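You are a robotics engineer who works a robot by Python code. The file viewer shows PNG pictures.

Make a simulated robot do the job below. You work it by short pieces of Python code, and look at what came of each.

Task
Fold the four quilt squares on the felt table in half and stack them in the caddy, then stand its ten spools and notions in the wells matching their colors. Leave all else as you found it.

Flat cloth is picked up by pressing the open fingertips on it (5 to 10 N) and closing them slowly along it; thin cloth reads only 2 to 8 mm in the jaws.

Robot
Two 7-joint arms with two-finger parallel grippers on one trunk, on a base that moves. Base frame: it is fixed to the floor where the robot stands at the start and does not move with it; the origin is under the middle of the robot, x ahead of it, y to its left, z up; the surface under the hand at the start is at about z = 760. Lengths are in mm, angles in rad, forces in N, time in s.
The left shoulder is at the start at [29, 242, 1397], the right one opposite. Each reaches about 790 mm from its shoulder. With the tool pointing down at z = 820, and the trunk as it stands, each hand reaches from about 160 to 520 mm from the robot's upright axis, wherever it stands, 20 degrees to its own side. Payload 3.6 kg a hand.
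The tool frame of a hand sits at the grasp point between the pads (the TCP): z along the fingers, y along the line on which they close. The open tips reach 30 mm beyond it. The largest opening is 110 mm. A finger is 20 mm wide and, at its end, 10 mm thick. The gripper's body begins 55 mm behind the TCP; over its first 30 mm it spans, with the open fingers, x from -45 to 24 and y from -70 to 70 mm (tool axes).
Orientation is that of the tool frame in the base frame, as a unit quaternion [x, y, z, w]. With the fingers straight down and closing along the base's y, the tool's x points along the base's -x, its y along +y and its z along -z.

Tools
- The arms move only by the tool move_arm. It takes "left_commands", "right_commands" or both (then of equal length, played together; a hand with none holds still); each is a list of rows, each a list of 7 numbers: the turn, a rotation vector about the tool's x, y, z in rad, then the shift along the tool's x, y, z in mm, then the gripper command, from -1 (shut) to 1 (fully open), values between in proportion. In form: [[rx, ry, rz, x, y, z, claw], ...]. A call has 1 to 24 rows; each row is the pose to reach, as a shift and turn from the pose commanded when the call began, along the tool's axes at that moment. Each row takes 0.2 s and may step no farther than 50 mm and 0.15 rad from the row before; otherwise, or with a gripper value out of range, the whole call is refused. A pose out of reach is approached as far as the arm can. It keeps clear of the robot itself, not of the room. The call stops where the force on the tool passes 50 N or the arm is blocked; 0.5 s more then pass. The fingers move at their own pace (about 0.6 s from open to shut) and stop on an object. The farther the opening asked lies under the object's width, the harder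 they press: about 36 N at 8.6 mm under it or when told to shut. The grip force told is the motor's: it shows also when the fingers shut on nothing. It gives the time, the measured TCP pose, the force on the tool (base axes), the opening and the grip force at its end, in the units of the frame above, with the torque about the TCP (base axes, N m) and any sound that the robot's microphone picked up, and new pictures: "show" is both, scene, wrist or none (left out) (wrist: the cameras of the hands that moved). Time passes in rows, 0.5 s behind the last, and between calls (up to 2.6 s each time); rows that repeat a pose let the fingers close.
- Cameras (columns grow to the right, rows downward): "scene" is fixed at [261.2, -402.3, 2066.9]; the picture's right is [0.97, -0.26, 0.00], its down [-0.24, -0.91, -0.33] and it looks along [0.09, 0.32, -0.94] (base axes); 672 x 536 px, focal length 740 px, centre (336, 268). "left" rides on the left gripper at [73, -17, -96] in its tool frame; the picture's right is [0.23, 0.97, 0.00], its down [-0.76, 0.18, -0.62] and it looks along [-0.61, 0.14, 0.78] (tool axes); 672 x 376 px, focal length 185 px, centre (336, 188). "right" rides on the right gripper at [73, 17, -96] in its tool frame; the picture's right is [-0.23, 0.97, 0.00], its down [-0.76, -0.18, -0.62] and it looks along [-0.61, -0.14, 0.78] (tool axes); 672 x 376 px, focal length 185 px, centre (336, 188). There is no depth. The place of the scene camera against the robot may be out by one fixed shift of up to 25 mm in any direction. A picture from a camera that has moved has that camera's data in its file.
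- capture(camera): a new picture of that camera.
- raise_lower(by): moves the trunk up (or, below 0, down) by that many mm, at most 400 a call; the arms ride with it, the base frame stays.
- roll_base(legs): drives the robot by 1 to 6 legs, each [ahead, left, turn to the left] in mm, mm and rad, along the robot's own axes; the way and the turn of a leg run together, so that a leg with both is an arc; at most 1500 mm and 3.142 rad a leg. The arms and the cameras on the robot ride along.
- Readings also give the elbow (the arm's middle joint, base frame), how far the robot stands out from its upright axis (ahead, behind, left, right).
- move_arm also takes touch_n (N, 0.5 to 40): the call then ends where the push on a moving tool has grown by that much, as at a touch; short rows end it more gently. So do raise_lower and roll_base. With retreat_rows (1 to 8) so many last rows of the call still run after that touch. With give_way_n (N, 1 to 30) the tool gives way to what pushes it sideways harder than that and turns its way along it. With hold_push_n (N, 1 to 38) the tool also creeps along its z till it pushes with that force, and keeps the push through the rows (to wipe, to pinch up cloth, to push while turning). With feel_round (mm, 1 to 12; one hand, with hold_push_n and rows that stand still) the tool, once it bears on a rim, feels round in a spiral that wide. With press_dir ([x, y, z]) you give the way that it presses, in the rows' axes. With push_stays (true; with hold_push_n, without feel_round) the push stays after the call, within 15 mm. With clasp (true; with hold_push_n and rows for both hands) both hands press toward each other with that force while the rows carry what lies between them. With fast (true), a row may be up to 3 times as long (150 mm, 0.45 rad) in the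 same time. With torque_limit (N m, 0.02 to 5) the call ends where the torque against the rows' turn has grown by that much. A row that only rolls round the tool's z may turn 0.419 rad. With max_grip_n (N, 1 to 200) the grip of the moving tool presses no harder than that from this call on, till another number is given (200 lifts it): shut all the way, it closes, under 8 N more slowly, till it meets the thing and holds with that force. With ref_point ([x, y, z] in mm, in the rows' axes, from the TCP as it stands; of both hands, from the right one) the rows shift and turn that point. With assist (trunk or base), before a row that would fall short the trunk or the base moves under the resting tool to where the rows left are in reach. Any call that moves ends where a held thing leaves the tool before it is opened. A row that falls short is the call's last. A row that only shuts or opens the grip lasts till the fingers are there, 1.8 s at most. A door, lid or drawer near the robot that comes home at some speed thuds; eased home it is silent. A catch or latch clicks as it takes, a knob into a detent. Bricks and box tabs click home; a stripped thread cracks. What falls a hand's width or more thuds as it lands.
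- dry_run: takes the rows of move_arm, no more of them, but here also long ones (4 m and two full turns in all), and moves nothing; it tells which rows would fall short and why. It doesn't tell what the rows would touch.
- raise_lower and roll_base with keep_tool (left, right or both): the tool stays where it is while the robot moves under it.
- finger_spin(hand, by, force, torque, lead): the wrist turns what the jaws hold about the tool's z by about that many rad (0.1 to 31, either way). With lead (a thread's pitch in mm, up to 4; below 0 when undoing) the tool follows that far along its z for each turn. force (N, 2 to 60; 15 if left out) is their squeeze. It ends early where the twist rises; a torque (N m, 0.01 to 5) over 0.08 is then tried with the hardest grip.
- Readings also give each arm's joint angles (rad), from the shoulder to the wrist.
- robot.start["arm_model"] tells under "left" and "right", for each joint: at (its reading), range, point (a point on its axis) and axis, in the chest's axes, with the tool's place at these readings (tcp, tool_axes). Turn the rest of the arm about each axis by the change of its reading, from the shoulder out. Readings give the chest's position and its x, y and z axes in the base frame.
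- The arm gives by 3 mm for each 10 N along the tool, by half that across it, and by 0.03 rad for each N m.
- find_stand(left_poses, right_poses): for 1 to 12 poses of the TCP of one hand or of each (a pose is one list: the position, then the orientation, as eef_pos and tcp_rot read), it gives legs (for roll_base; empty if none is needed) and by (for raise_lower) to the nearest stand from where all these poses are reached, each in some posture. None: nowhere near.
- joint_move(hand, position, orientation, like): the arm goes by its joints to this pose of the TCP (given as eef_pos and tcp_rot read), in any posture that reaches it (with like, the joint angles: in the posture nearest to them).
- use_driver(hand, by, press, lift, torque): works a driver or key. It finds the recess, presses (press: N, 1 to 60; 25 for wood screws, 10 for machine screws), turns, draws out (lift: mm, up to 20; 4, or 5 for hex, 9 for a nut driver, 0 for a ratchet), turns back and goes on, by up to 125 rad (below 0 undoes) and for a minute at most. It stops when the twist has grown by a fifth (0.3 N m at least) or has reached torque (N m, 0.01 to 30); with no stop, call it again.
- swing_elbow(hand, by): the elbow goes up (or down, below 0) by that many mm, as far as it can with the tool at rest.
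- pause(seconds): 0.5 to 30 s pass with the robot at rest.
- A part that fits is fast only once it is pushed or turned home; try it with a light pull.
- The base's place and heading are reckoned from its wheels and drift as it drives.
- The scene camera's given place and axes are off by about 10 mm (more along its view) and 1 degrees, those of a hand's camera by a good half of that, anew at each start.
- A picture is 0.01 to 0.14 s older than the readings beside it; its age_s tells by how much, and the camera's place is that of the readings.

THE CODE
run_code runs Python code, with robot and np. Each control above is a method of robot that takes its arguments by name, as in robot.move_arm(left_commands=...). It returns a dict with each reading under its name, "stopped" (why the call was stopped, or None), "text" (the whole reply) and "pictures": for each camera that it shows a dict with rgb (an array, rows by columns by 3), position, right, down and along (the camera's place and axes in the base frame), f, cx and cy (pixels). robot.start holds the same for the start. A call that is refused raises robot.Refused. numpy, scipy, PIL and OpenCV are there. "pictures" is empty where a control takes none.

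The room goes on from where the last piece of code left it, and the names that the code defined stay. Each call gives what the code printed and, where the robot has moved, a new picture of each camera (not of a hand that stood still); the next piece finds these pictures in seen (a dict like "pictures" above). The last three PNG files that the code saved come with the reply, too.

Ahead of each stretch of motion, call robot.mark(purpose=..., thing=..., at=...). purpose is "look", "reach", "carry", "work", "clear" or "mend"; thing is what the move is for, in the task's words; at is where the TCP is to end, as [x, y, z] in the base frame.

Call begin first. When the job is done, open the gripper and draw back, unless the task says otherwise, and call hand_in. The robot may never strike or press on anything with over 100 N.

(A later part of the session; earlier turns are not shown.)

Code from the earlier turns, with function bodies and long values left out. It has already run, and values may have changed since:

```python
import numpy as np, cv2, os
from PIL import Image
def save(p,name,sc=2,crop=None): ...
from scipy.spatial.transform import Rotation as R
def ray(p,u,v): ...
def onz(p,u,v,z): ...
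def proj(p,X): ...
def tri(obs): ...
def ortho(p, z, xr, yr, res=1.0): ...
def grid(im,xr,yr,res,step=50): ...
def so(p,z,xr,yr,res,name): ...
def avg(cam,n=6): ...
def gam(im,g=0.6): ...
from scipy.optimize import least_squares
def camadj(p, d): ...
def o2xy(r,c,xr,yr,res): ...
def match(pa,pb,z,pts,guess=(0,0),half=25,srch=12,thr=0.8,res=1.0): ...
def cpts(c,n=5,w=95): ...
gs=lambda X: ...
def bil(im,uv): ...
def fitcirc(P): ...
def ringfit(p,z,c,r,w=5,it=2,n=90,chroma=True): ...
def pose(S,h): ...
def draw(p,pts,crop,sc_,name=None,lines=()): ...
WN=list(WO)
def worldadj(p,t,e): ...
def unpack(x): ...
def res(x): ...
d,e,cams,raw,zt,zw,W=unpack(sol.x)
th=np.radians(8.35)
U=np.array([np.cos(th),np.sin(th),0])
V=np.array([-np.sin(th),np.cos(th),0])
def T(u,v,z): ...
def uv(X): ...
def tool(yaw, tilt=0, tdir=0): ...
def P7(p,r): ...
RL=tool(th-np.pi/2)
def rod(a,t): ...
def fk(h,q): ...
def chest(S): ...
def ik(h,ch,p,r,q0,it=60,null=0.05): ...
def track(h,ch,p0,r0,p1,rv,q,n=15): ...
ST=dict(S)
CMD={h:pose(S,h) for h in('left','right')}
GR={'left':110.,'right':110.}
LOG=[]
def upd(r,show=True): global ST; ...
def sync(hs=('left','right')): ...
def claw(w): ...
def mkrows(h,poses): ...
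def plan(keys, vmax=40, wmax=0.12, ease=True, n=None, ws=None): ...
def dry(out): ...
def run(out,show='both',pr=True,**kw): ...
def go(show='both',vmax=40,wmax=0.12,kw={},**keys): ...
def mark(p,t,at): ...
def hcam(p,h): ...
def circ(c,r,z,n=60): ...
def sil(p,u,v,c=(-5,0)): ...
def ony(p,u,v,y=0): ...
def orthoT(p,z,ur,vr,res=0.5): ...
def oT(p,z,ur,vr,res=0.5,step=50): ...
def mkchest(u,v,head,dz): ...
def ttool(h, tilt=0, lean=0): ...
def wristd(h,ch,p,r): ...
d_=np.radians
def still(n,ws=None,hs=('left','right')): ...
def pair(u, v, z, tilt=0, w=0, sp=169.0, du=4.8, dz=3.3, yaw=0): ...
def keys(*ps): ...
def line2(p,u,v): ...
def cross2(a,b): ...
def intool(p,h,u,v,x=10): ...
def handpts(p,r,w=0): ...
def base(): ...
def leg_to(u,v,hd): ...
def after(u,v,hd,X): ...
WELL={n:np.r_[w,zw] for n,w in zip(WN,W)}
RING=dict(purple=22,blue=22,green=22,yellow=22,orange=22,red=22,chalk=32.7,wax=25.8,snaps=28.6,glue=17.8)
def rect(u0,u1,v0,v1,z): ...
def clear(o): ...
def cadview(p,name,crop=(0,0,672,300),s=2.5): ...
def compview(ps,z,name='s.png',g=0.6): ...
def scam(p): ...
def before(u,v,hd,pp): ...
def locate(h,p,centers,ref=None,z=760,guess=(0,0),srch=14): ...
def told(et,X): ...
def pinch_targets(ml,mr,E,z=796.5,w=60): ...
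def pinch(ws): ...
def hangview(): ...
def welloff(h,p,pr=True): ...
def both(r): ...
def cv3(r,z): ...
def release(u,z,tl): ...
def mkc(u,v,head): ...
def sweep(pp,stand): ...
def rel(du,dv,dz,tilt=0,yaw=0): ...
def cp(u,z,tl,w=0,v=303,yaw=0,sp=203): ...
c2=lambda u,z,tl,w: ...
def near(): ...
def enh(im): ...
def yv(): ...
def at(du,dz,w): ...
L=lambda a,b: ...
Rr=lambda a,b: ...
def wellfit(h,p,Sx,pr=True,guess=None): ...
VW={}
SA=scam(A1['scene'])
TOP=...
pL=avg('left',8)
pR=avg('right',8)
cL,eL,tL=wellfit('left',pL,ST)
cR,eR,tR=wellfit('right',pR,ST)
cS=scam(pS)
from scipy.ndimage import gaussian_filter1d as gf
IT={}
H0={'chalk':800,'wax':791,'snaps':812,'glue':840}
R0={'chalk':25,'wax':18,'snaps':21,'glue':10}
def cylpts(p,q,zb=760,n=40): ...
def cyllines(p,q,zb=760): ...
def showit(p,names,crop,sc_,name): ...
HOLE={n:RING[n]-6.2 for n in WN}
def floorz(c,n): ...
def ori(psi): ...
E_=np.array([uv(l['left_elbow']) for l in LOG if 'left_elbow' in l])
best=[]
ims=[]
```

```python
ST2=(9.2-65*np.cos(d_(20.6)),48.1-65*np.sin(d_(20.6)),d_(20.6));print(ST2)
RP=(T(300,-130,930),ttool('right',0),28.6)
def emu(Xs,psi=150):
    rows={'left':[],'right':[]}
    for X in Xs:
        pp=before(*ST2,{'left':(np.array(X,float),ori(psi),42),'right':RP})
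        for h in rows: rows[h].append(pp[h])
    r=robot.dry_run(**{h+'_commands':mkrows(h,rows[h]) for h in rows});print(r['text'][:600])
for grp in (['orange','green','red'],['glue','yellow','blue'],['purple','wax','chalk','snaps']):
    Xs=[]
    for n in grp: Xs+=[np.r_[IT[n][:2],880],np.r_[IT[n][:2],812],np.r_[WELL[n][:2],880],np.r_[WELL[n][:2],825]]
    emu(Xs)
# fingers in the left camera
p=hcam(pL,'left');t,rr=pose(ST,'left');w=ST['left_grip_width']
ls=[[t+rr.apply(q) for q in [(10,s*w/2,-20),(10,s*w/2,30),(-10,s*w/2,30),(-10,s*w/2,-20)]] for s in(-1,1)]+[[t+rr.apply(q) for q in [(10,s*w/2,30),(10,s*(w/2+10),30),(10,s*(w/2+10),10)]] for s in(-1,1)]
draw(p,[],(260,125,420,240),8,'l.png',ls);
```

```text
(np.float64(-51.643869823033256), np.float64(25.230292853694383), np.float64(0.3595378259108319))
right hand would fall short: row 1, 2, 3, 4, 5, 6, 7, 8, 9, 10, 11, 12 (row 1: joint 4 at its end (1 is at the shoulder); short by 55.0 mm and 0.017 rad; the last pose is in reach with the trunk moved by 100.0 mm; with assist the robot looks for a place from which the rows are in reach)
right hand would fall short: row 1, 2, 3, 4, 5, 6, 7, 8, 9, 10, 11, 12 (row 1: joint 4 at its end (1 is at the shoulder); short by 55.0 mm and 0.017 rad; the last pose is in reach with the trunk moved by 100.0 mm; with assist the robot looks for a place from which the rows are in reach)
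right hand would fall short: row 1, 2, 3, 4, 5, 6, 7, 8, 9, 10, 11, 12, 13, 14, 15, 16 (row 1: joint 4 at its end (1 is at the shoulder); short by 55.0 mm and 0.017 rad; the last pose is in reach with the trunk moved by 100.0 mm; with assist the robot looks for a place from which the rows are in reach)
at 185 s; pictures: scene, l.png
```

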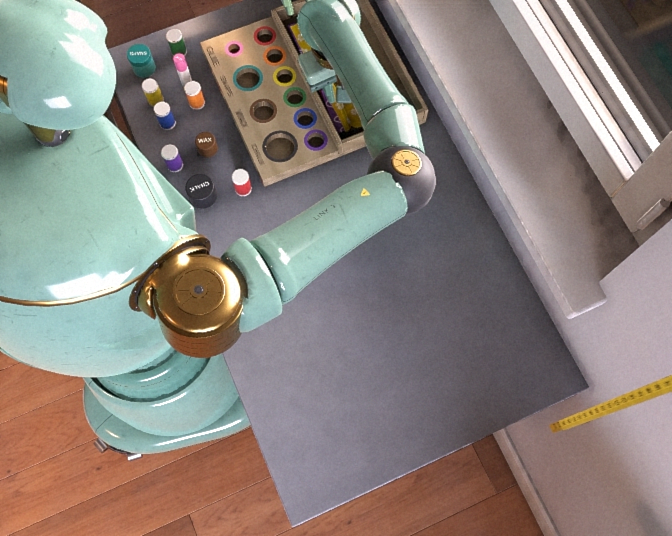

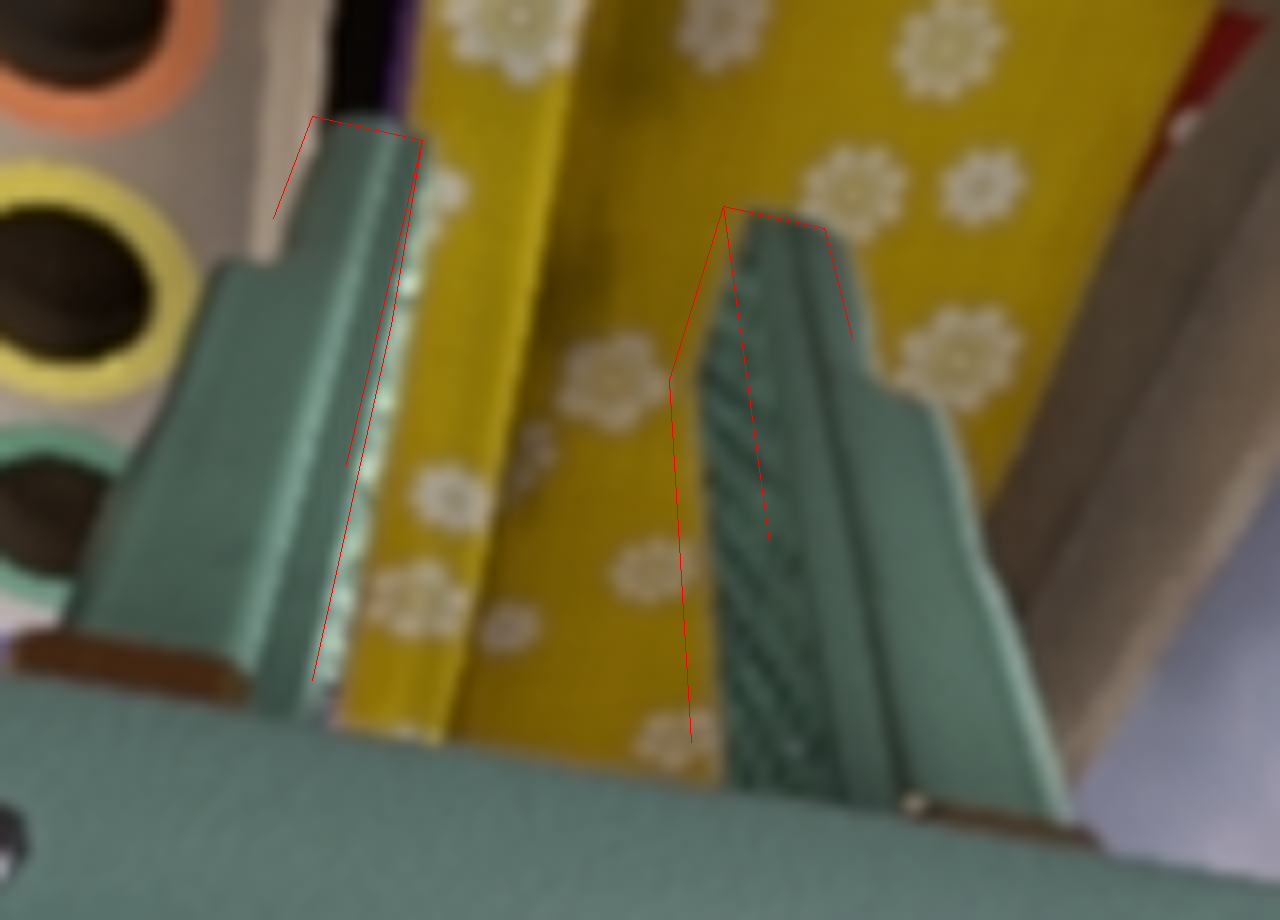

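```python
JAW=np.array([0,1.6,0]);ZF=773.3;ZB={n:760. for n in IT};HELD=None;PLACED=[]
for n in IT:
    if n not in R0: IT[n][3]=14.4
IT['chalk'][3]=25.3;IT['wax'][3]=18.2
HT={n:IT[n][2]-760 for n in IT}
TIP={n:789. for n in IT};TIP.update(glue=792.,wax=779.,chalk=781.,snaps=785.)
NAME={n:n+' spool' for n in IT};NAME.update(glue='glue stick',wax='wax',chalk='chalk tin',snaps='snaps jar')
BODY=np.array([(0,340),(96,252),(158,190),(486,241),(523,296),(565,376),(0,376)],np.int32)
def hull(m,c,P):
    P=np.array(P);P=P[(P-c['position'])@c['along']>10]
    if len(P)>2: cv2.fillConvexPoly(m,cv2.convexHull(np.clip(proj(c,P),-3000,3000).astype(np.int32)),1)
def handmask(Sx,p):
    c=hcam(p,'left');t,rr=pose(Sx,'left');w=Sx['left_grip_width'];m=np.zeros((376,672),np.uint8);cv2.fillPoly(m,[BODY],1)
    for s in(-1,1):
        hull(m,c,[t+rr.apply(JAW+(x,s*y,z)) for x in(-10.5,10.5) for y,z in((w/2,30.5),(w/2+10,30.5),(w/2+15,8),(w/2,-55),(w/2+20,-55))])
    return m
def cylP(q,zb,dr=0): return np.r_[circ(q,q[3]+dr,q[2],24),circ(q,q[3]+dr,zb,24)]
def free(m,q):
    ok=(q[:,0]>4)&(q[:,0]<m.shape[1]-4)&(q[:,1]>4)&(q[:,1]<m.shape[0]-4);i=np.clip(q.astype(int),0,[m.shape[1]-1,m.shape[0]-1]);return ok&(m[i[:,1],i[:,0]]==0)
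def gradim(p):
    I=cv2.GaussianBlur(p['rgb'].astype(np.float32)**0.7,(0,0),0.7);gx=cv2.Sobel(I,cv2.CV_32F,1,0);gy=cv2.Sobel(I,cv2.CV_32F,0,1);return np.repeat(np.sqrt((gx**2+gy**2).sum(-1))[...,None],3,-1)
def edges(c,P,Tg,w):
    q=proj(c,P);tq=proj(c,P+0.1*Tg)-q;tq/=np.linalg.norm(tq,axis=1)[:,None];nq=np.c_[tq[:,1],-tq[:,0]];s=np.arange(-w-2,w+2.01,.125)
    I=bil(c['rgb'],q[:,None]+nq[:,None]*s[None,:,None]);G=np.linalg.norm(gf(I,5,axis=1,order=1),axis=-1)*8;G[:,abs(s)>w]=0;j=G.argmax(1)
    return q+nq*s[j][:,None],nq,(abs(s[j])<w-.13)&(G.max(1)>2.0)
def ringcam(p,Sx,e0,hq=None,pr=True):
    pc=hcam(p,'left');t,rr=pose(Sx,'left');e=np.array(e0,float);m0=handmask(Sx,p)
    if hq is not None: hull(m0,pc,cylP(hq[0],hq[1],1))
    def samples(c,inner):
        m=m0.copy()
        for n in IT:
            if n!=HELD: hull(m,c,cylP(IT[n],ZB[n],1.5))
        m=cv2.dilate(m,np.ones((5,5),np.uint8));P=[];Tg=[];a=np.linspace(0,2*np.pi,60,endpoint=False)
        for n in WN:
            for r_ in [RING[n]]+([HOLE[n]] if inner and n not in PLACED else []):
                P.append(np.c_[WELL[n][0]+r_*np.cos(a),WELL[n][1]+r_*np.sin(a),np.full(60,zw)]);Tg.append(np.c_[-np.sin(a),np.cos(a),0*a])
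        P=np.concatenate(P);Tg=np.concatenate(Tg);ok=((P-c['position'])@c['along']>30)&free(m,proj(c,P));return P[ok],Tg[ok]
    c=worldadj(pc,t,e);P,Tg=samples(c,True)
    if len(P)<60: print('few rings',len(P));return c,e
    G=gradim(p);g=np.arange(-6,6.1,.75);sc=[(np.sqrt(bil(G,proj(c,P-[x,y,0]))[:,0]).mean(),x,y) for x in g for y in g];e[:2]+=max(sc)[1:]
    for w in(2.5,1.8,1.4):
        c=worldadj(pc,t,e);P,Tg=samples(c,False);Q,N,ok=edges(c,P,Tg,w);P,Q,N=P[ok],Q[ok],N[ok]
        def f(x): return np.r_[((proj(worldadj(pc,t,x),P)-Q)*N).sum(1)/0.4,3*(x-e0)/[6,6,1.5,.005,.005,.008]]
        s=least_squares(f,e,loss='soft_l1',x_scale=[1,1,1,.01,.01,.01]);e=s.x
    if pr: print('rings: n',len(P),'true-told',np.round(uv(e[:3]),2),'mrad',np.round(uv(e[3:])*1000,1),'med px %.2f'%(np.median(abs(s.fun[:-6]))*.4))
    return worldadj(pc,t,e),e
def cylsamp(c,q,zb,top=True):
    o=np.array(c['position']);dv=o[:2]-q[:2];a0=np.arctan2(dv[1],dv[0]);da=np.arccos(min(1,q[3]/np.linalg.norm(dv)));P=[];Tg=[]
    def ring(a,z): P.append(np.c_[q[0]+q[3]*np.cos(a),q[1]+q[3]*np.sin(a),np.full(len(a),z)]);Tg.append(np.c_[-np.sin(a),np.cos(a),0*a])
    ring(a0+np.linspace(-1,1,30)*da*.95,zb)
    if top: ring(a0+np.pi+np.linspace(-1,1,30)*(np.pi-da)*.95,q[2])
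    for s in(-1,1):
        z=np.linspace(zb+2,q[2]-2,14);P.append(np.c_[np.full(14,q[0]+q[3]*np.cos(a0+s*da)),np.full(14,q[1]+q[3]*np.sin(a0+s*da)),z]);Tg.append(np.tile([0,0,1.],(14,1)))
    return np.concatenate(P),np.concatenate(Tg)
def cylfit(c,q,zb,m,rng=4,pr=True):
    q=np.array(q,float);G=gradim(c);P,Tg=cylsamp(c,q,zb);m=cv2.dilate(m,np.ones((3,3),np.uint8));g=np.arange(-rng,rng+.1,.5);sc=[]
    for x in g:
        for y in g:
            k_=proj(c,P+[x,y,0]);ok=free(m,k_);sc.append((np.sqrt(bil(G,k_)[ok,0]).mean() if ok.sum()>10 else 0,x,y))
    q[:2]+=max(sc)[1:]
    for w in(1.8,1.4):
        P,Tg=cylsamp(c,q,zb);Q,N,ok=edges(c,P,Tg,w);ok&=free(m,proj(c,P));P,Q,N=P[ok],Q[ok],N[ok]
        s=least_squares(lambda x:((proj(c,P+[x[0],x[1],0])-Q)*N).sum(1)/.4,[0,0],loss='soft_l1');q[:2]+=s.x
    if pr: print('  cyl n',len(P),'med px %.2f'%(np.median(abs(s.fun))*.4))
    return q
cc,e_=ringcam(pL,ST,eL+[2,-2,0,0,0,0]);m=handmask(ST,pL)
for n in('orange','wax','purple'): print(n,uv(np.r_[cylfit(cc,IT[n],760,m)[:2]-IT[n][:2],0]))
m0=np.zeros((536,672),np.uint8)
for n in IT:
    m=m0.copy()
    for k_ in IT:
        if k_!=n: hull(m,cS,cylP(IT[k_],760))
    print(n,uv(np.r_[cylfit(cS,IT[n],760,m,1.5,False)[:2]-IT[n][:2],0]))
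def gaps(rows,e,target=None,held=None):
    # least gap of fingers / held thing to each standing thing, the block and the divider
    out={};prev=(CMD['left'][0],CMD['left'][1],GR['left'])
    for row in rows:
        for f_ in(.25,.5,.75,1):
            p_=prev[0]*(1-f_)+row[0]*f_+e[:3];r_=row[1];w=prev[2]*(1-f_)+row[2]*f_
            if held: w=max(w,2*IT[held][3])
            L_=[(x,s*(w/2+y),z) for s in(-1,1) for x in(-10,0,10) for y,z in((0,31),(5,31),(10,31),(0,20),(10,20),(0,9),(14,9),(15,-10),(0,-10),(17,-30))]+[(x,y,-55) for x in(-45,-10,24,60,95) for y in range(-70,71,20)]
            Pf=p_+r_.apply(np.array(L_)+JAW)
            if held:
                zb=p_[2]-31.3-(TIP[held]-760);Pf=np.r_[Pf,np.concatenate([circ(p_+r_.apply(JAW),IT[held][3],zb+z,16) for z in np.linspace(0,HT[held],5)])]
            for n in IT:
                if n==held: continue
                g_=np.hypot(np.maximum(np.hypot(*(Pf[:,:2]-IT[n][:2]).T)-IT[n][3],0),np.maximum(Pf[:,2]-IT[n][2],0)).min();out[n]=min(out.get(n,1e9),g_)
            H=np.c_[Pf@U,Pf@V,Pf[:,2]]
            out['block']=min(out.get('block',1e9),np.hypot(np.maximum(345-H[:,0],0),np.maximum(H[:,2]-zw,0)).min())
            out['divider']=min(out.get('divider',1e9),np.hypot(np.maximum(np.maximum(486-H[:,0],H[:,0]-495),0),np.maximum(H[:,2]-810,0)).min())
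        prev=row
    return {k_:round(float(v_),1) for k_,v_ in out.items() if v_<20}
RP=(T(400,-80,925),ttool('right',0),28.6)
emu([np.r_[IT[n][:2],812] for n in('red','chalk','purple')]+[np.r_[WELL[n][:2],825] for n in('purple','chalk','red')])
```

```text
rings: n 352 true-told [ 0.54 -5.39 -1.03] mrad [-5.7  2.9 -4.2] med px 0.15
  cyl n 64 med px 0.35
orange [-1.88 -1.11  0.  ]
  cyl n 75 med px 0.40
wax [-0.16  0.48  0.  ]
  cyl n 70 med px 0.44
purple [-2.27 -1.5   0.  ]
green [-0.38  2.41  0.  ]
snaps [0.16 0.28 0.  ]
yellow [-0.33  0.88  0.  ]
blue [0.27 2.17 0.  ]
purple [-0.3   0.82  0.  ]
orange [-0.14 -0.65  0.  ]
glue [ -5.09 -57.71   0.  ]
wax [-0.61  0.54  0.  ]
chalk [-0.97  0.6   0.  ]
red [-0.04  0.92  0.  ]
every row is in reach
at 185 s; pictures: scene
```

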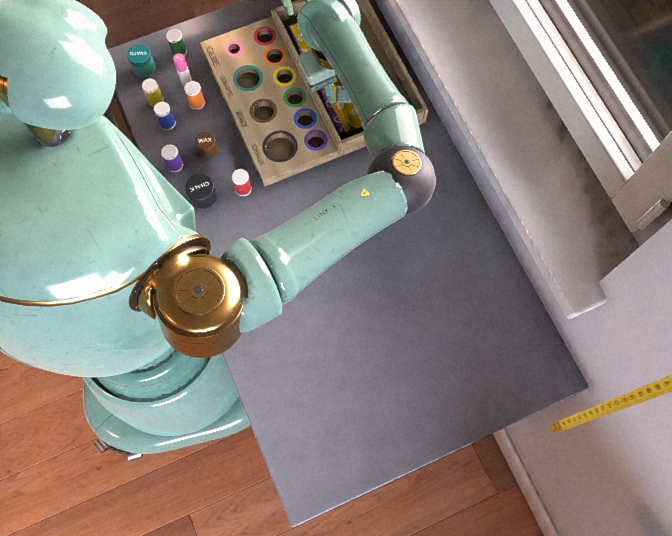

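```python
RO=ori(150);EP=e_.copy()
def tcp_for(xy,ztip,e,off=None):
    # told TCP that puts the jaw's middle (or the held thing, off in tool axes) over xy, tips at true height ztip
    o_=RO.apply(JAW if off is None else off);return np.r_[np.array(xy[:2])-e[:2]-o_[:2],ztip+32.3]
Xh=tcp_for(IT['green'],826,EP)
mark('reach','green spool',tcp_for(IT['green'],TIP['green'],EP))
r=upd(robot.roll_base(legs=[[-65,0,0]]));sync()
p0=CMD['left'][0];q0=CMD['right'][0]
mid=p0*0.25+Xh*0.75;mid[2]=890
rm=R.from_rotvec((RO*CMD['left'][1].inv()).as_rotvec()*0.8)*CMD['left'][1]
rmr=R.from_rotvec((RP[1]*CMD['right'][1].inv()).as_rotvec()*0.8)*CMD['right'][1]
o=plan({'left':[(mid,rm,40),(Xh,RO,42)],'right':[(q0*0.2+RP[0]*0.8,rmr,28.6),RP]})
print(len(o['left']),gaps(o['left'],EP))
if 'every row' in dry(o)['text']: r=run(o,show='none')
p=avg('left',6);cc,e=ringcam(p,ST,EP)
showit(cc,IT,(0,0,672,376),2,'l.png');
```

```text
t 185.6 stopped: None | base [-53.3, 16.8, 0.504] chest [-1.4, 44.3, 1173.5] pitch 0.163
  left uvz [453.57 384.   910.1 ] F [0.1, 0.1, -0.4] w 28.6 0.0 elb [ 161.16  485.85 1107.9 ] q [ 1.5   0.48 -1.41  1.31  1.86 -1.78 -0.56]
  right uvz [451.93 181.39 909.4 ] F [0.3, 0.4, 0.5] w 28.6 0.1 elb [ 406.97 -106.33 1126.1 ] q [ 1.59  0.22 -1.6   1.45  1.9  -1.81  0.59]
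   [] [660.0, 300.0, 430.0, 340.0]
12 {'green': 14.8}
every row is in reach
t 189.0 stopped: None | base [-53.4, 16.7, 0.504] chest [-3.9, 43.0, 1173.9] pitch 0.160
  left uvz [289.56 486.81 860.2 ] F [-0.2, 0.0, 0.1] w 41.5 0.0 elb [  19.49  572.13 1111.9 ] q [ 1.41  1.01 -1.53  1.76  1.85 -1.65  0.39]
  right uvz [398.15 -80.37 925.3 ] F [0.0, 0.1, 0.2] w 28.6 0.1 elb [ 353.61 -365.22 1145.9 ] q [ 1.59  1.09 -1.61  2.25  1.97 -1.79  0.5 ]
   ["left joints allow a turn about the tool's z of: [3.316, -2.618]", "right joints allow a turn about the tool's z of: [2.618, -3.665]"] [540.0, 300.0, 560.0, 570.0]
few rings 27
at 189 s; pictures: scene, right, left, l.png
```

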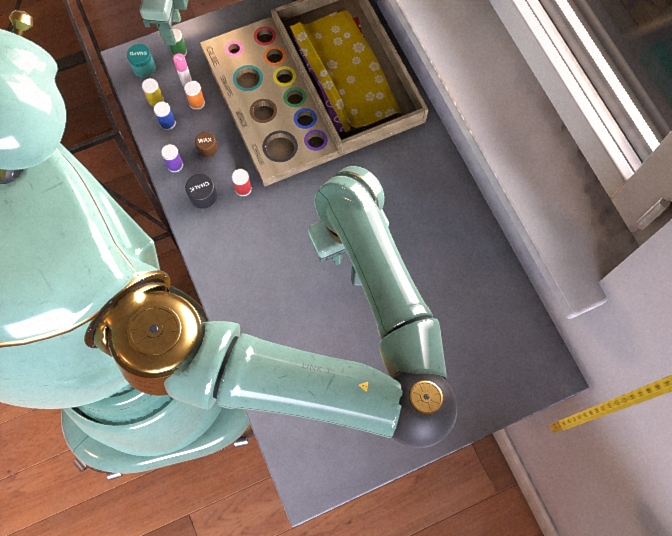

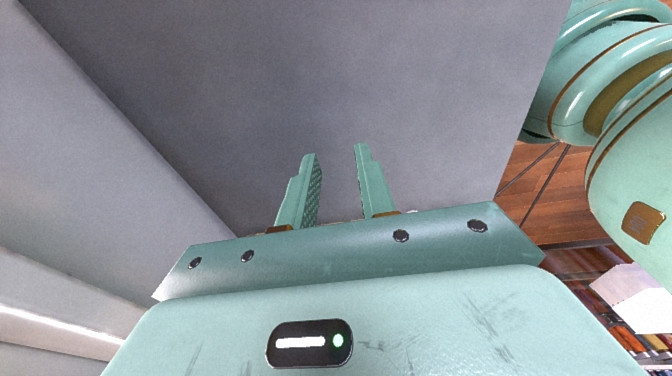

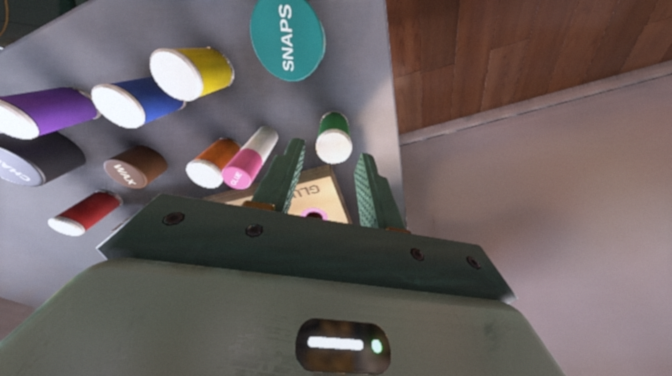

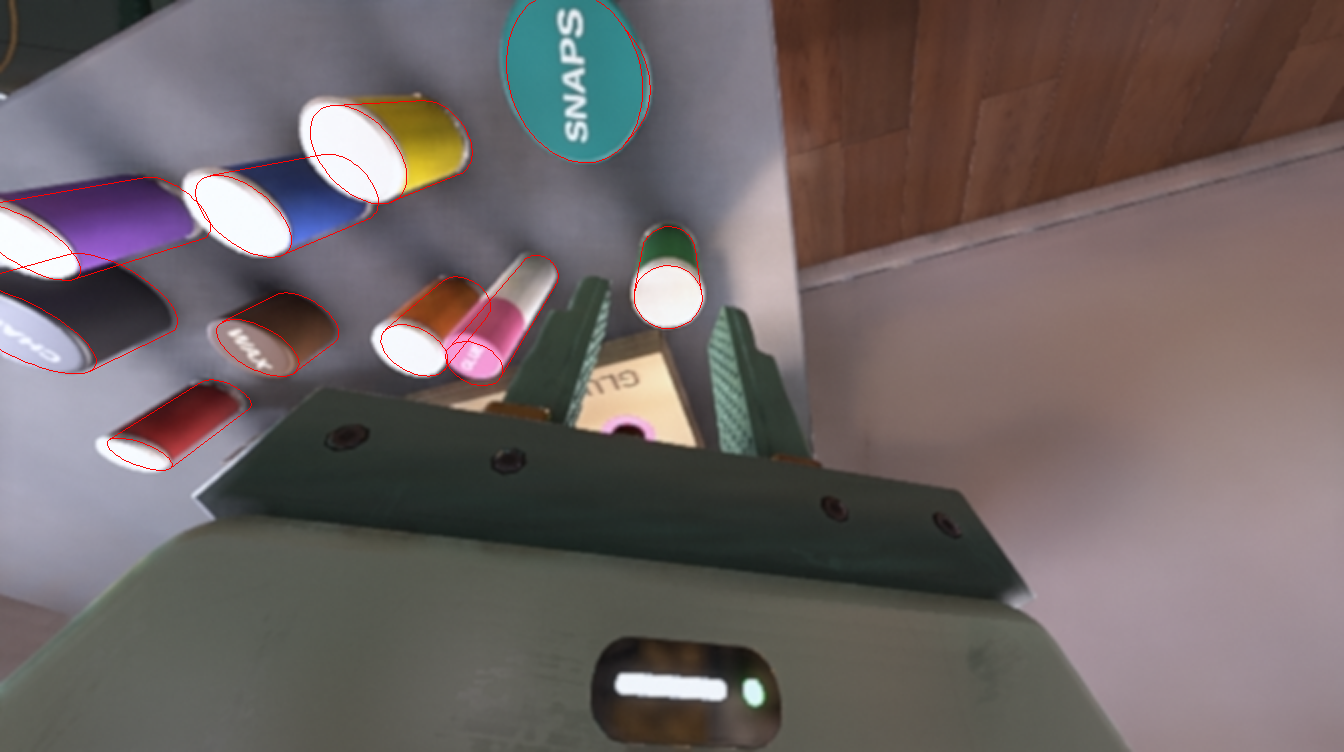

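```python
pG=p;SG=dict(ST);t,rr=pose(ST,'left');pc=hcam(p,'left');mG=handmask(ST,p)
cS2=scam(avg('scene',10))
SP=[n for n in IT if n not in R0]
def samp2(c,q,zb,n):
    # outer outline only: far half of the top, near half of the foot, and (for spools) the flange's lower edge
    o=np.array(c['position']);dv=o[:2]-q[:2];a0=np.arctan2(dv[1],dv[0]);da=np.arccos(min(1,q[3]/np.linalg.norm(dv)));P=[];Tg=[];K=[]
    def ring(a,z,k_,r_=q[3]): P.append(np.c_[q[0]+r_*np.cos(a),q[1]+r_*np.sin(a),np.full(len(a),z)]);Tg.append(np.c_[-np.sin(a),np.cos(a),0*a]);K.extend([k_]*len(a))
    ring(a0+np.pi+np.linspace(-1,1,24)*(np.pi-da)*.95,q[2],0)
    if n in SP: ring(a0+np.linspace(-1,1,24)*da*.9,q[2]-FL,1)
    else: ring(a0+np.linspace(-1,1,24)*da*.95,zb,2)
    for s in(-1,1):
        z=np.linspace(zb+5,q[2]-5,10);r_=q[3]-(DR if n in SP else 0);P.append(np.c_[np.full(10,q[0]+r_*np.cos(a0+s*da)),np.full(10,q[1]+r_*np.sin(a0+s*da)),z]);Tg.append(np.tile([0,0,1.],(10,1)));K.extend([3]*10)
    return np.concatenate(P),np.concatenate(Tg),np.array(K)
FL=3.;DR=0.4
im=showit(cc,IT,(130,35,370,200),5,None);im2=draw(cc,[],(130,35,370,200),5)
Image.fromarray(np.vstack([im2,im])).save('l.png')
```

```text
at 189 s; pictures: l.png
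```

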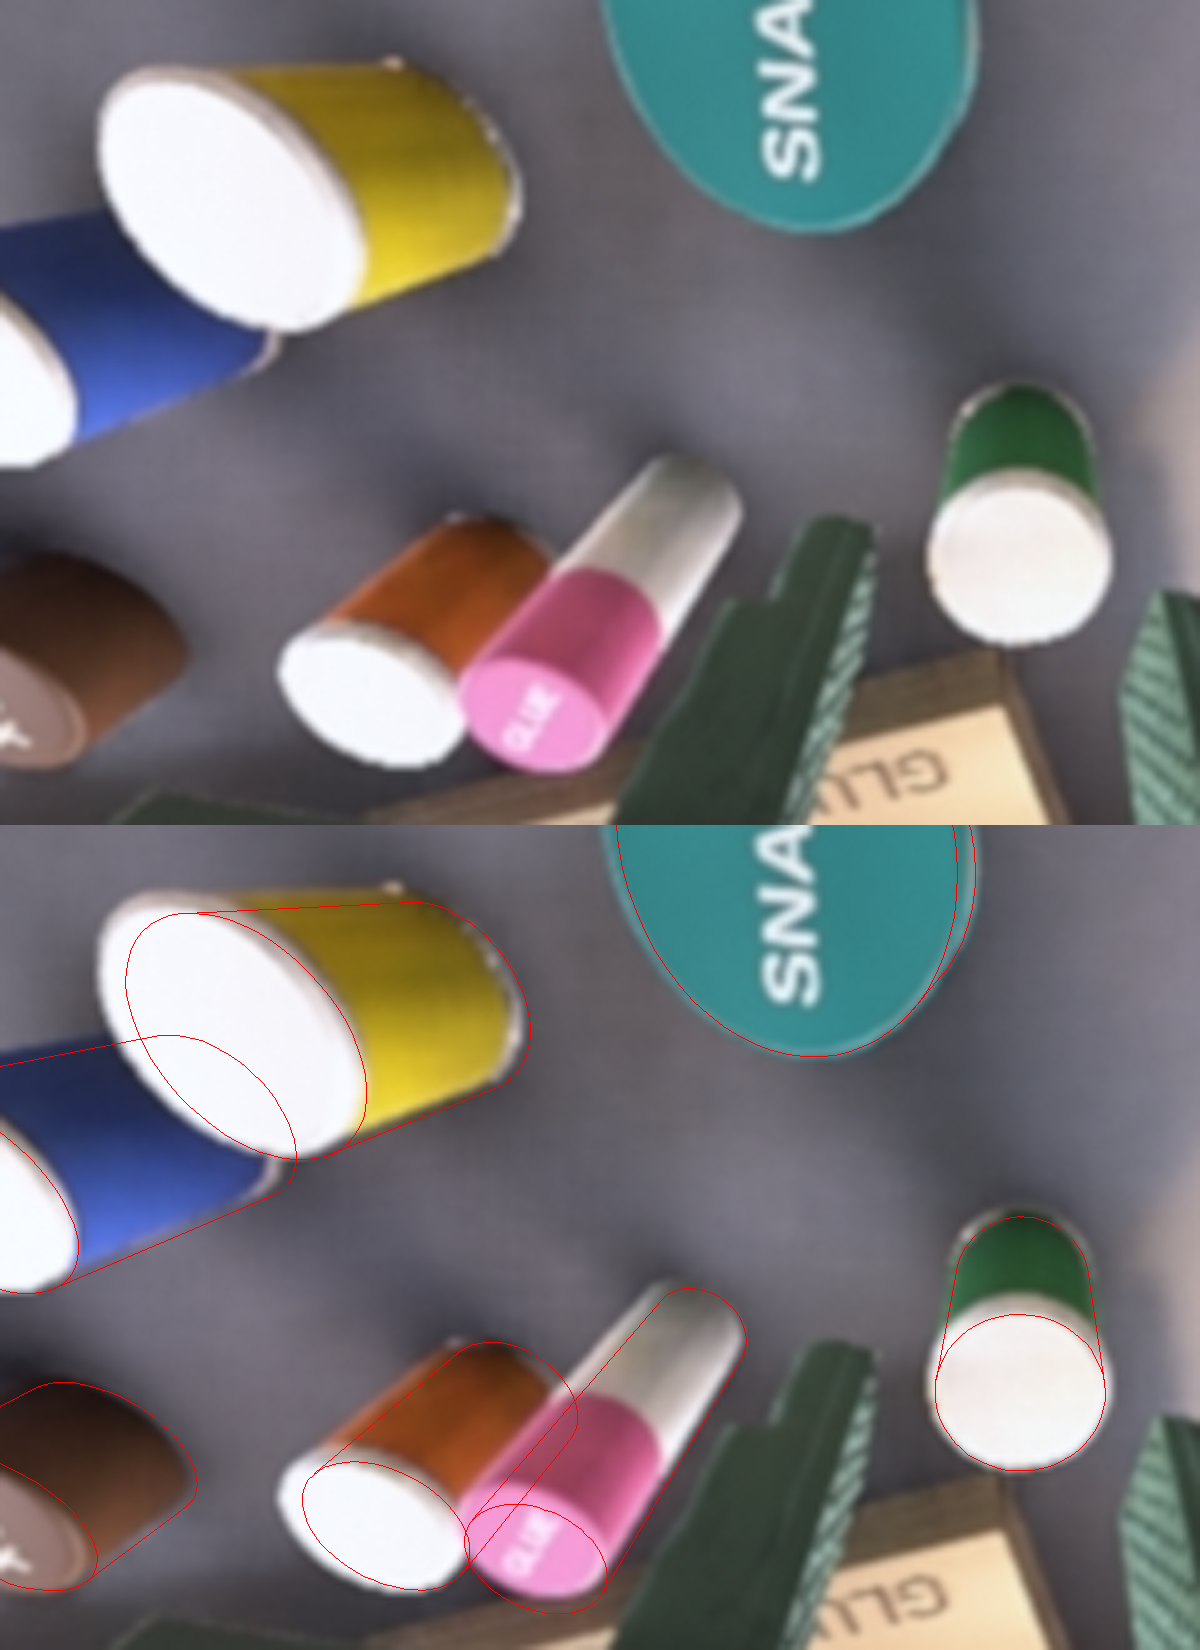

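```python
mR=np.zeros((376,672),np.uint8);cv2.fillPoly(mR,[np.array([(672-x,y+6) for x,y in BODY],np.int32)],1);cv2.rectangle(mR,(250,130),(420,260),1,-1)
mL0=np.zeros((376,672),np.uint8);cv2.fillPoly(mL0,[BODY],1);cv2.rectangle(mL0,(250,130),(420,260),1,-1)
NS=list(IT);IT['glue'][2]=843
views=[(cc,mG),(VW['Hl'],mL0),(VW['Hr'],mR),(VW['C1r'],mR),(cS2,np.zeros((536,672),np.uint8))]
def unpack(x):
    Q={}
    for i,n in enumerate(NS):
        j=0 if n in SP else 1+['chalk','wax','snaps','glue'].index(n);Q[n]=np.r_[x[2*i:2*i+2],x[20+2*j:22+2*j]]
    return Q,x[30],x[31],x[32:38],x[38:43]
x=np.r_[np.concatenate([IT[n][:2] for n in NS]),814,14.9,800,25.3,791,18.2,810,21.3,843,10.2,3,0.6,0,0,0,0,0,0,.3,.3,.2,.2,.2];x0=x.copy()
for w in(3.,2.,1.5,1.3):
    Q,FL,DR,de,bi=unpack(x);OB=[]
    for vi,(c,m_) in enumerate(views):
        if vi==0: c=worldadj(c,t,de)
        for n in NS:
            if (cylP(Q[n],760)-c['position']).dot(c['along']).min()<25: continue
            m=m_.copy();dn=np.linalg.norm(Q[n][:2]-c['position'][:2])
            for k_ in NS:
                if k_!=n and (np.linalg.norm(Q[k_][:2]-c['position'][:2])<dn or k_=='glue' or k_ in SP): hull(m,c,cylP(Q[k_],760 if np.linalg.norm(Q[k_][:2]-c['position'][:2])<dn else Q[k_][2]-4,.5))
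            if vi==4 and n=='green': continue
            P,Tg,K=samp2(c,Q[n],760,n);E2,N,ok=edges(c,P,Tg,w if vi<4 else min(w,1.5));ok&=free(cv2.dilate(m,np.ones((3,3),np.uint8)),proj(c,P))
            if ok.sum()>3: OB.append((vi,n,ok,E2[ok],N[ok],np.sign(((E2-proj(c,np.r_[Q[n][:2],Q[n][2]-1]))*N).sum(1))[ok]*((K[ok]<2)&(n in SP))))
    def f(x):
        global FL,DR
        Q,FL,DR,de,bi=unpack(x);res=[];cs=[worldadj(views[0][0],t,de)]+[v_[0] for v_ in views[1:]]
        for vi,n,ok,E2,N,sg in OB:
            P=samp2(cs[vi],Q[n],760,n)[0][ok];res.append((((proj(cs[vi],P)-E2)*N).sum(1)+sg*bi[vi])/.35)
        return np.r_[np.concatenate(res),de/[5,5,1,.004,.004,.008],(bi-x0[38:])/.15]
    s=least_squares(f,x,loss='cauchy',x_scale=np.r_[np.ones(35),[.01]*3,np.ones(5)]);x=s.x
Q,FL,DR,de,bi=unpack(x);print('med px',np.median(abs(s.fun))*.35,'FL',FL,'DR',DR,'de',uv(de[:3]),uv(de[3:])*1000,'bias',bi)
for n in NS: print(n,np.round(uv(Q[n][:3]),1),round(Q[n][3],2),'moved',np.round(uv(np.r_[Q[n][:2]-IT[n][:2],0])[:2],1))
IT.update(Q);HT={n:IT[n][2]-760 for n in IT};c2=worldadj(cc,t,de);EG=EP+de
showit(c2,IT,(20,0,370,240),4,'l.png');showit(cS2,IT,(100,10,280,220),5,'s.png');
```

```text
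med px 0.1794902864633724 FL 3.0998868601023086 DR -0.032987381570675614 de [ 1.6   0.74 -0.93] [1.58 0.64 0.08] bias [0.55 0.45 0.36 0.43 0.23]
green [291.7 484.7 813.6] 14.62 moved [-0.4  1.3]
snaps [216.6 477.4 808.9] 22.05 moved [0.6 0.8]
yellow [212.7 399.3 813.6] 14.62 moved [0.  0.2]
blue [216.2 343.3 813.6] 14.62 moved [-0.1  0. ]
purple [198.6 254.1 813.6] 14.62 moved [-0.7  0.1]
orange [283.1 362.  813.6] 14.62 moved [-0.5 -0.2]
glue [281.  412.1 842. ] 10.76 moved [-0.4 -0. ]
wax [266.9 261.6 792. ] 18.68 moved [-0.3  0.4]
chalk [224.1 174.  800. ] 25.44 moved [-0.3  0.5]
red [297.3 156.5 813.6] 14.62 moved [-0.8 -0.1]
at 189 s; pictures: l.png, s.png
```

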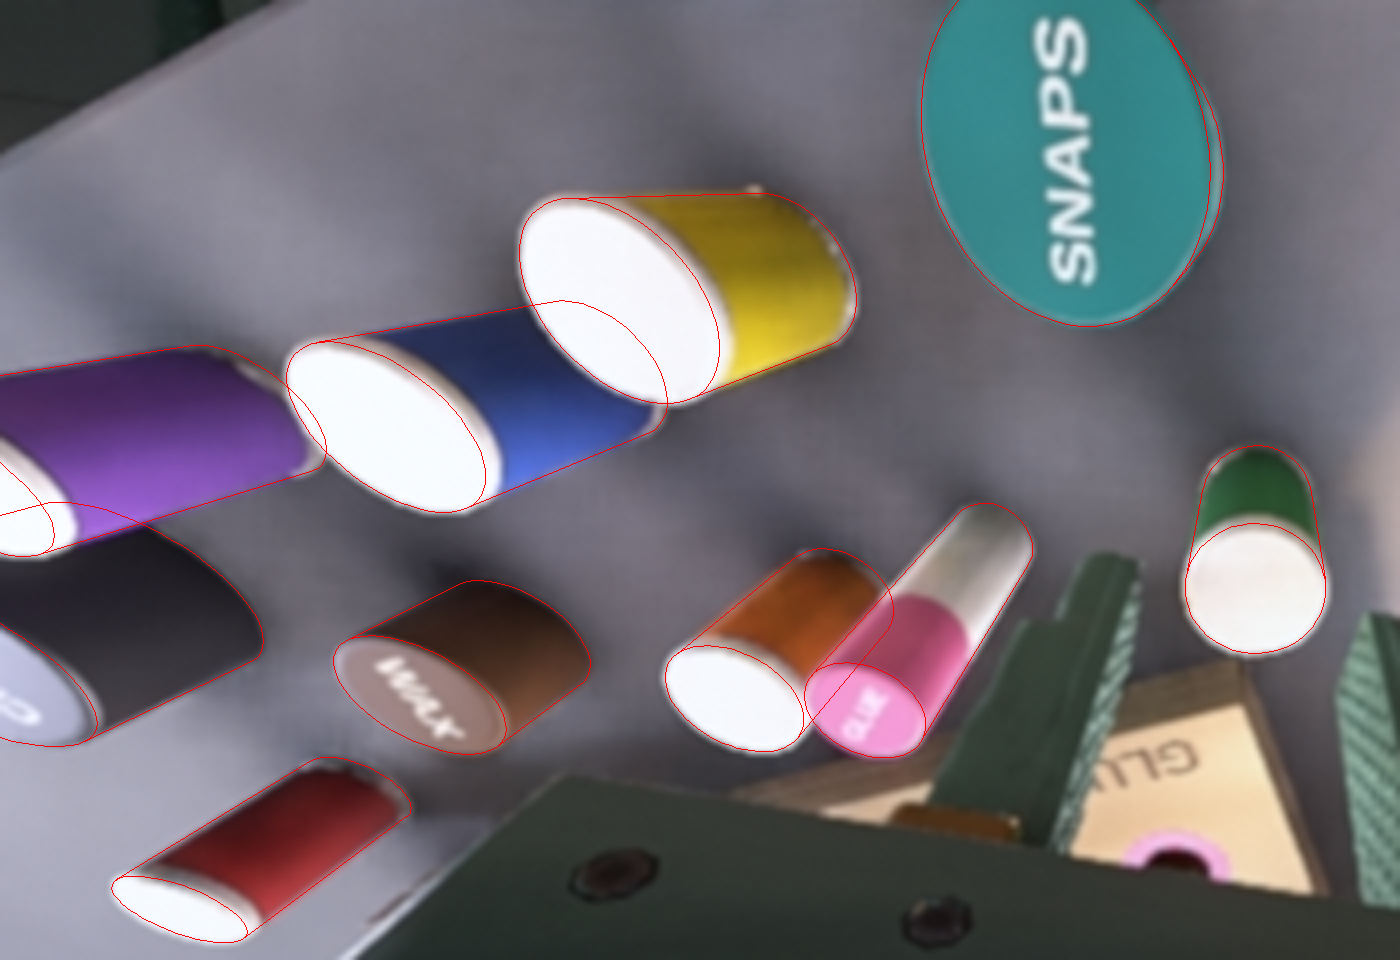

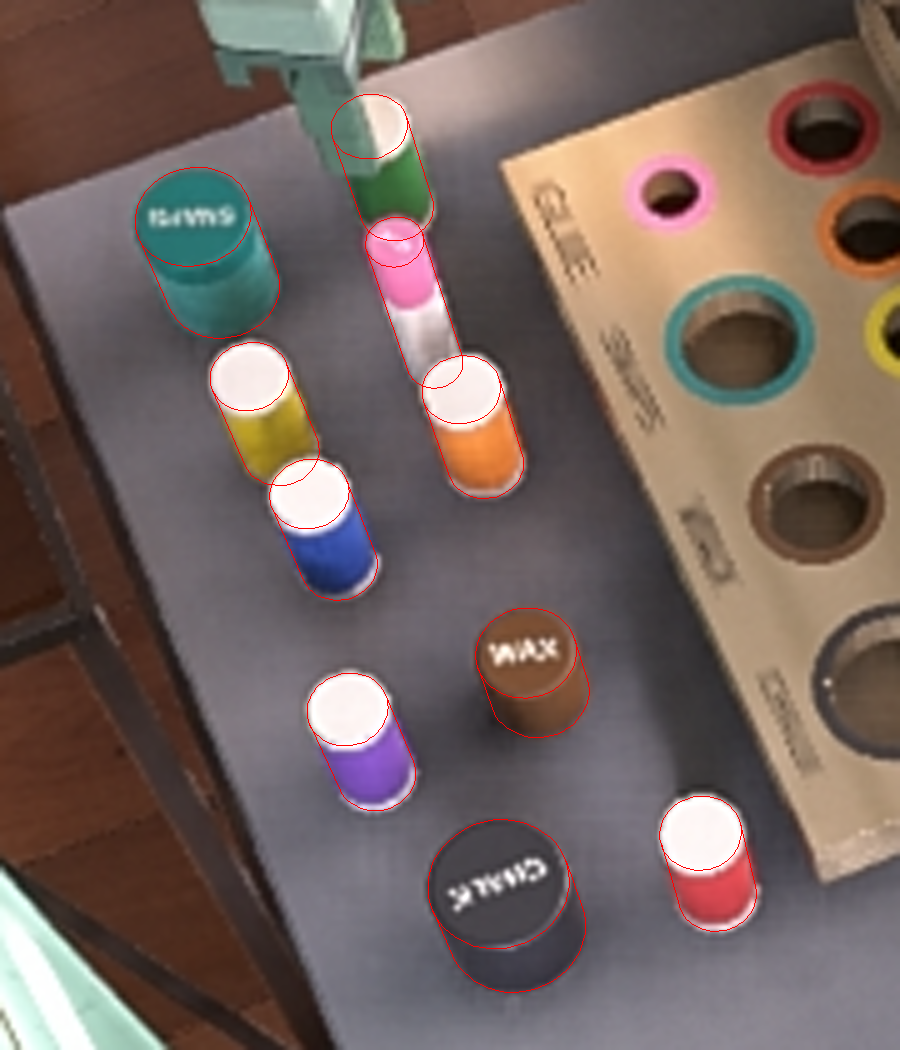

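```python
DR=0.1
def fit2(c,q,zb,n,m,free_z=False,pr=True):
    q=np.array(q,float);m=cv2.dilate(m,np.ones((3,3),np.uint8));dz=0
    for w in(4.,2.5,1.8,1.4):
        P,Tg,K=samp2(c,q,zb,n);E2,N,ok=edges(c,P,Tg,w);ok&=free(m,proj(c,P))
        sg=np.sign(((E2-proj(c,np.r_[q[:2],q[2]-1]))*N).sum(1))*((K<2)&(n in SP));P,E2,N,sg=P[ok],E2[ok],N[ok],sg[ok]
        s=least_squares(lambda x:np.r_[(((proj(c,P+x)-E2)*N).sum(1)+sg*.5)/.35,x[2]/(1 if free_z else .01)],[0,0,0],loss='soft_l1' if w>2 else 'cauchy');q[:3]+=s.x;zb+=s.x[2];dz+=s.x[2]
    if pr: print('  fit',n,'n',np.bincount(K[ok],minlength=4),'med px %.2f'%(np.median(abs(s.fun))*.35),'dz %.1f'%dz)
    return q,zb
def atgrasp(n,e):
    p=avg('left',6);t,rr=pose(ST,'left');c=worldadj(hcam(p,'left'),t,e);m=handmask(ST,p)
    q,_=fit2(c,IT[n],760,n,m);off=(R.from_rotvec(e[3:])*rr).inv().apply(np.r_[q[:2],780]-t-e[:3]);e2=e.copy();e2[:2]+=IT[n][:2]-q[:2]
    print('  in jaws (x,y)',np.round(off[:2]-JAW[:2],2),'true-told',np.round(uv(e2[:3]),2))
    draw(c,[],(250,90,420,240),6,'l.png',cyllines(c,q));return off,e2
n='green';Xg=tcp_for(IT[n],TIP[n],EG);Xa=Xg+[0,0,24]
o=plan({'left':[(Xa,RO,42),(Xg,RO,42)]},vmax=20);print(len(o['left']),gaps(o['left'],EG))
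r=run(o,show='none');off,eg=atgrasp(n,EG)
```

```text
4 {'green': 6.3}
t 190.1 stopped: None | base [-53.4, 16.7, 0.504] chest [-3.9, 43.1, 1173.9] pitch 0.160
  left uvz [287.93 487.35 823.1 ] F [-0.2, -0.1, 0.2] w 41.5 0.0 elb [  21.78  567.76 1096.  ] q [ 1.33  0.98 -1.54  1.71  1.76 -1.56  0.34]
  right uvz [398.08 -80.16 925.4 ] F [0.0, 0.1, 0.2] w 28.6 0.0 elb [ 353.61 -365.22 1145.9 ] q [ 1.59  1.09 -1.61  2.25  1.97 -1.79  0.5 ]
   ["left joints allow a turn about the tool's z of: [3.316, -2.618]"] [540.0, 300.0, 550.0, 570.0]
  fit green n [ 2 24  0 17] med px 0.29 dz -0.0
  in jaws (x,y) [-2.82  1.4 ] true-told [-0.07 -3.9  -1.96]
at 190 s; pictures: scene, left, l.png
```

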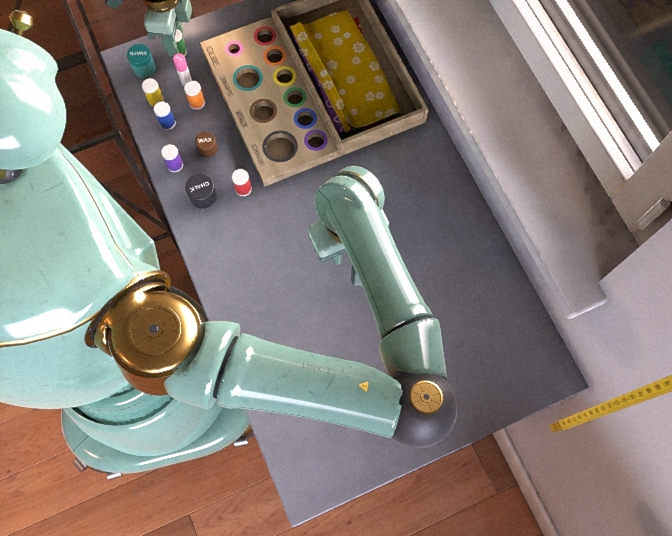

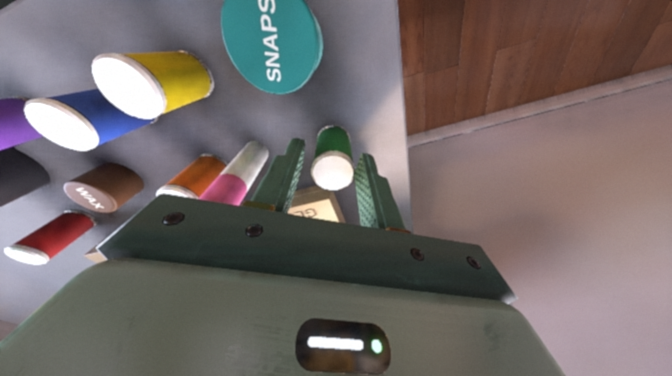

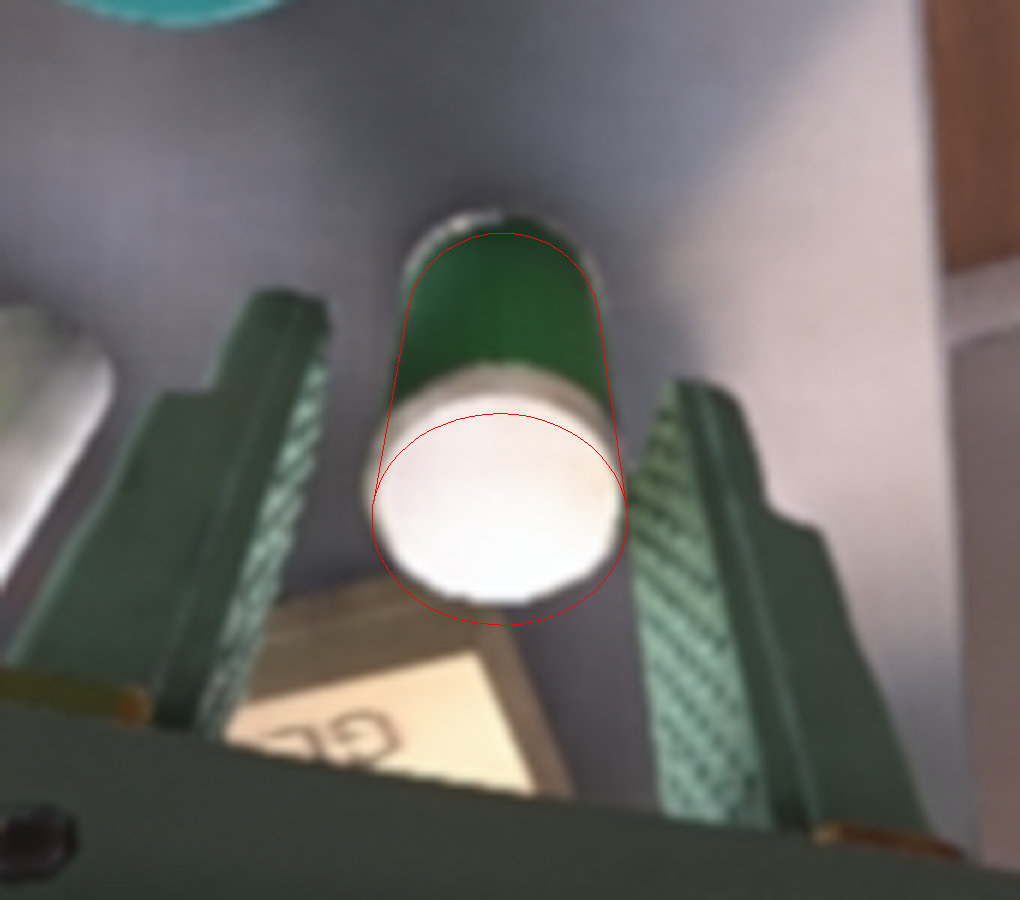

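```python
def samp3(c,q,zb,n):
    P,Tg,K=samp2(c,q,zb,n);o=np.array(c['position']);dv=o[:2]-q[:2];a0=np.arctan2(dv[1],dv[0]);da=np.arccos(min(1,q[3]/np.linalg.norm(dv)));a=a0+np.linspace(-1,1,24)*da*.9
    ex=[(q[2],4)]+([(zb+1.5,5)] if n in SP else [])
    for z,k_ in ex:
        P=np.r_[P,np.c_[q[0]+q[3]*np.cos(a),q[1]+q[3]*np.sin(a),np.full(24,z)]];Tg=np.r_[Tg,np.c_[-np.sin(a),np.cos(a),0*a]];K=np.r_[K,[k_]*24]
    return P,Tg,K
def fit2(c,q,zb,n,m,free_z=False,pr=True,rng=4):
    q=np.array(q,float);m=cv2.dilate(m,np.ones((3,3),np.uint8));dz=0;G=gradim(c);P,Tg,K=samp3(c,q,zb,n);ok=free(m,proj(c,P));P=P[ok];g=np.arange(-rng,rng+.1,.4)
    q[:2]+=max((np.sqrt(bil(G,proj(c,P+[x,y,0]))[:,0]).mean(),x,y) for x in g for y in g)[1:]
    for w in(1.8,1.5,1.4):
        P,Tg,K=samp3(c,q,zb,n);E2,N,ok=edges(c,P,Tg,w);ok&=free(m,proj(c,P))&(K<5)
        sg=np.sign(((E2-proj(c,np.r_[q[:2],q[2]-1]))*N).sum(1))*(np.select([K==0,K==1,K==4],[.4,.3,.2],0)*(n in SP));P,E2,N,sg=P[ok],E2[ok],N[ok],sg[ok]
        s=least_squares(lambda x:np.r_[(((proj(c,P+x)-E2)*N).sum(1)+sg)/.35,x[2]/(1 if free_z else .01)],[0,0,0],loss='cauchy');q[:3]+=s.x;zb+=s.x[2];dz+=s.x[2]
    if pr: print('  fit',n,'n',np.bincount(K[ok],minlength=5),'med px %.2f'%(np.median(abs(s.fun))*.35),'dz %.1f'%dz)
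    return q,zb
off,eg=atgrasp(n,EG);print(uv(Xg))
```

```text
fit green n [ 7  1  0 15 24] med px 0.34 dz -0.0
  in jaws (x,y) [-1.03  0.87] true-told [ 1.74 -4.34 -1.96]
[288.8  487.97 821.3 ]
at 190 s; pictures: l.png
```

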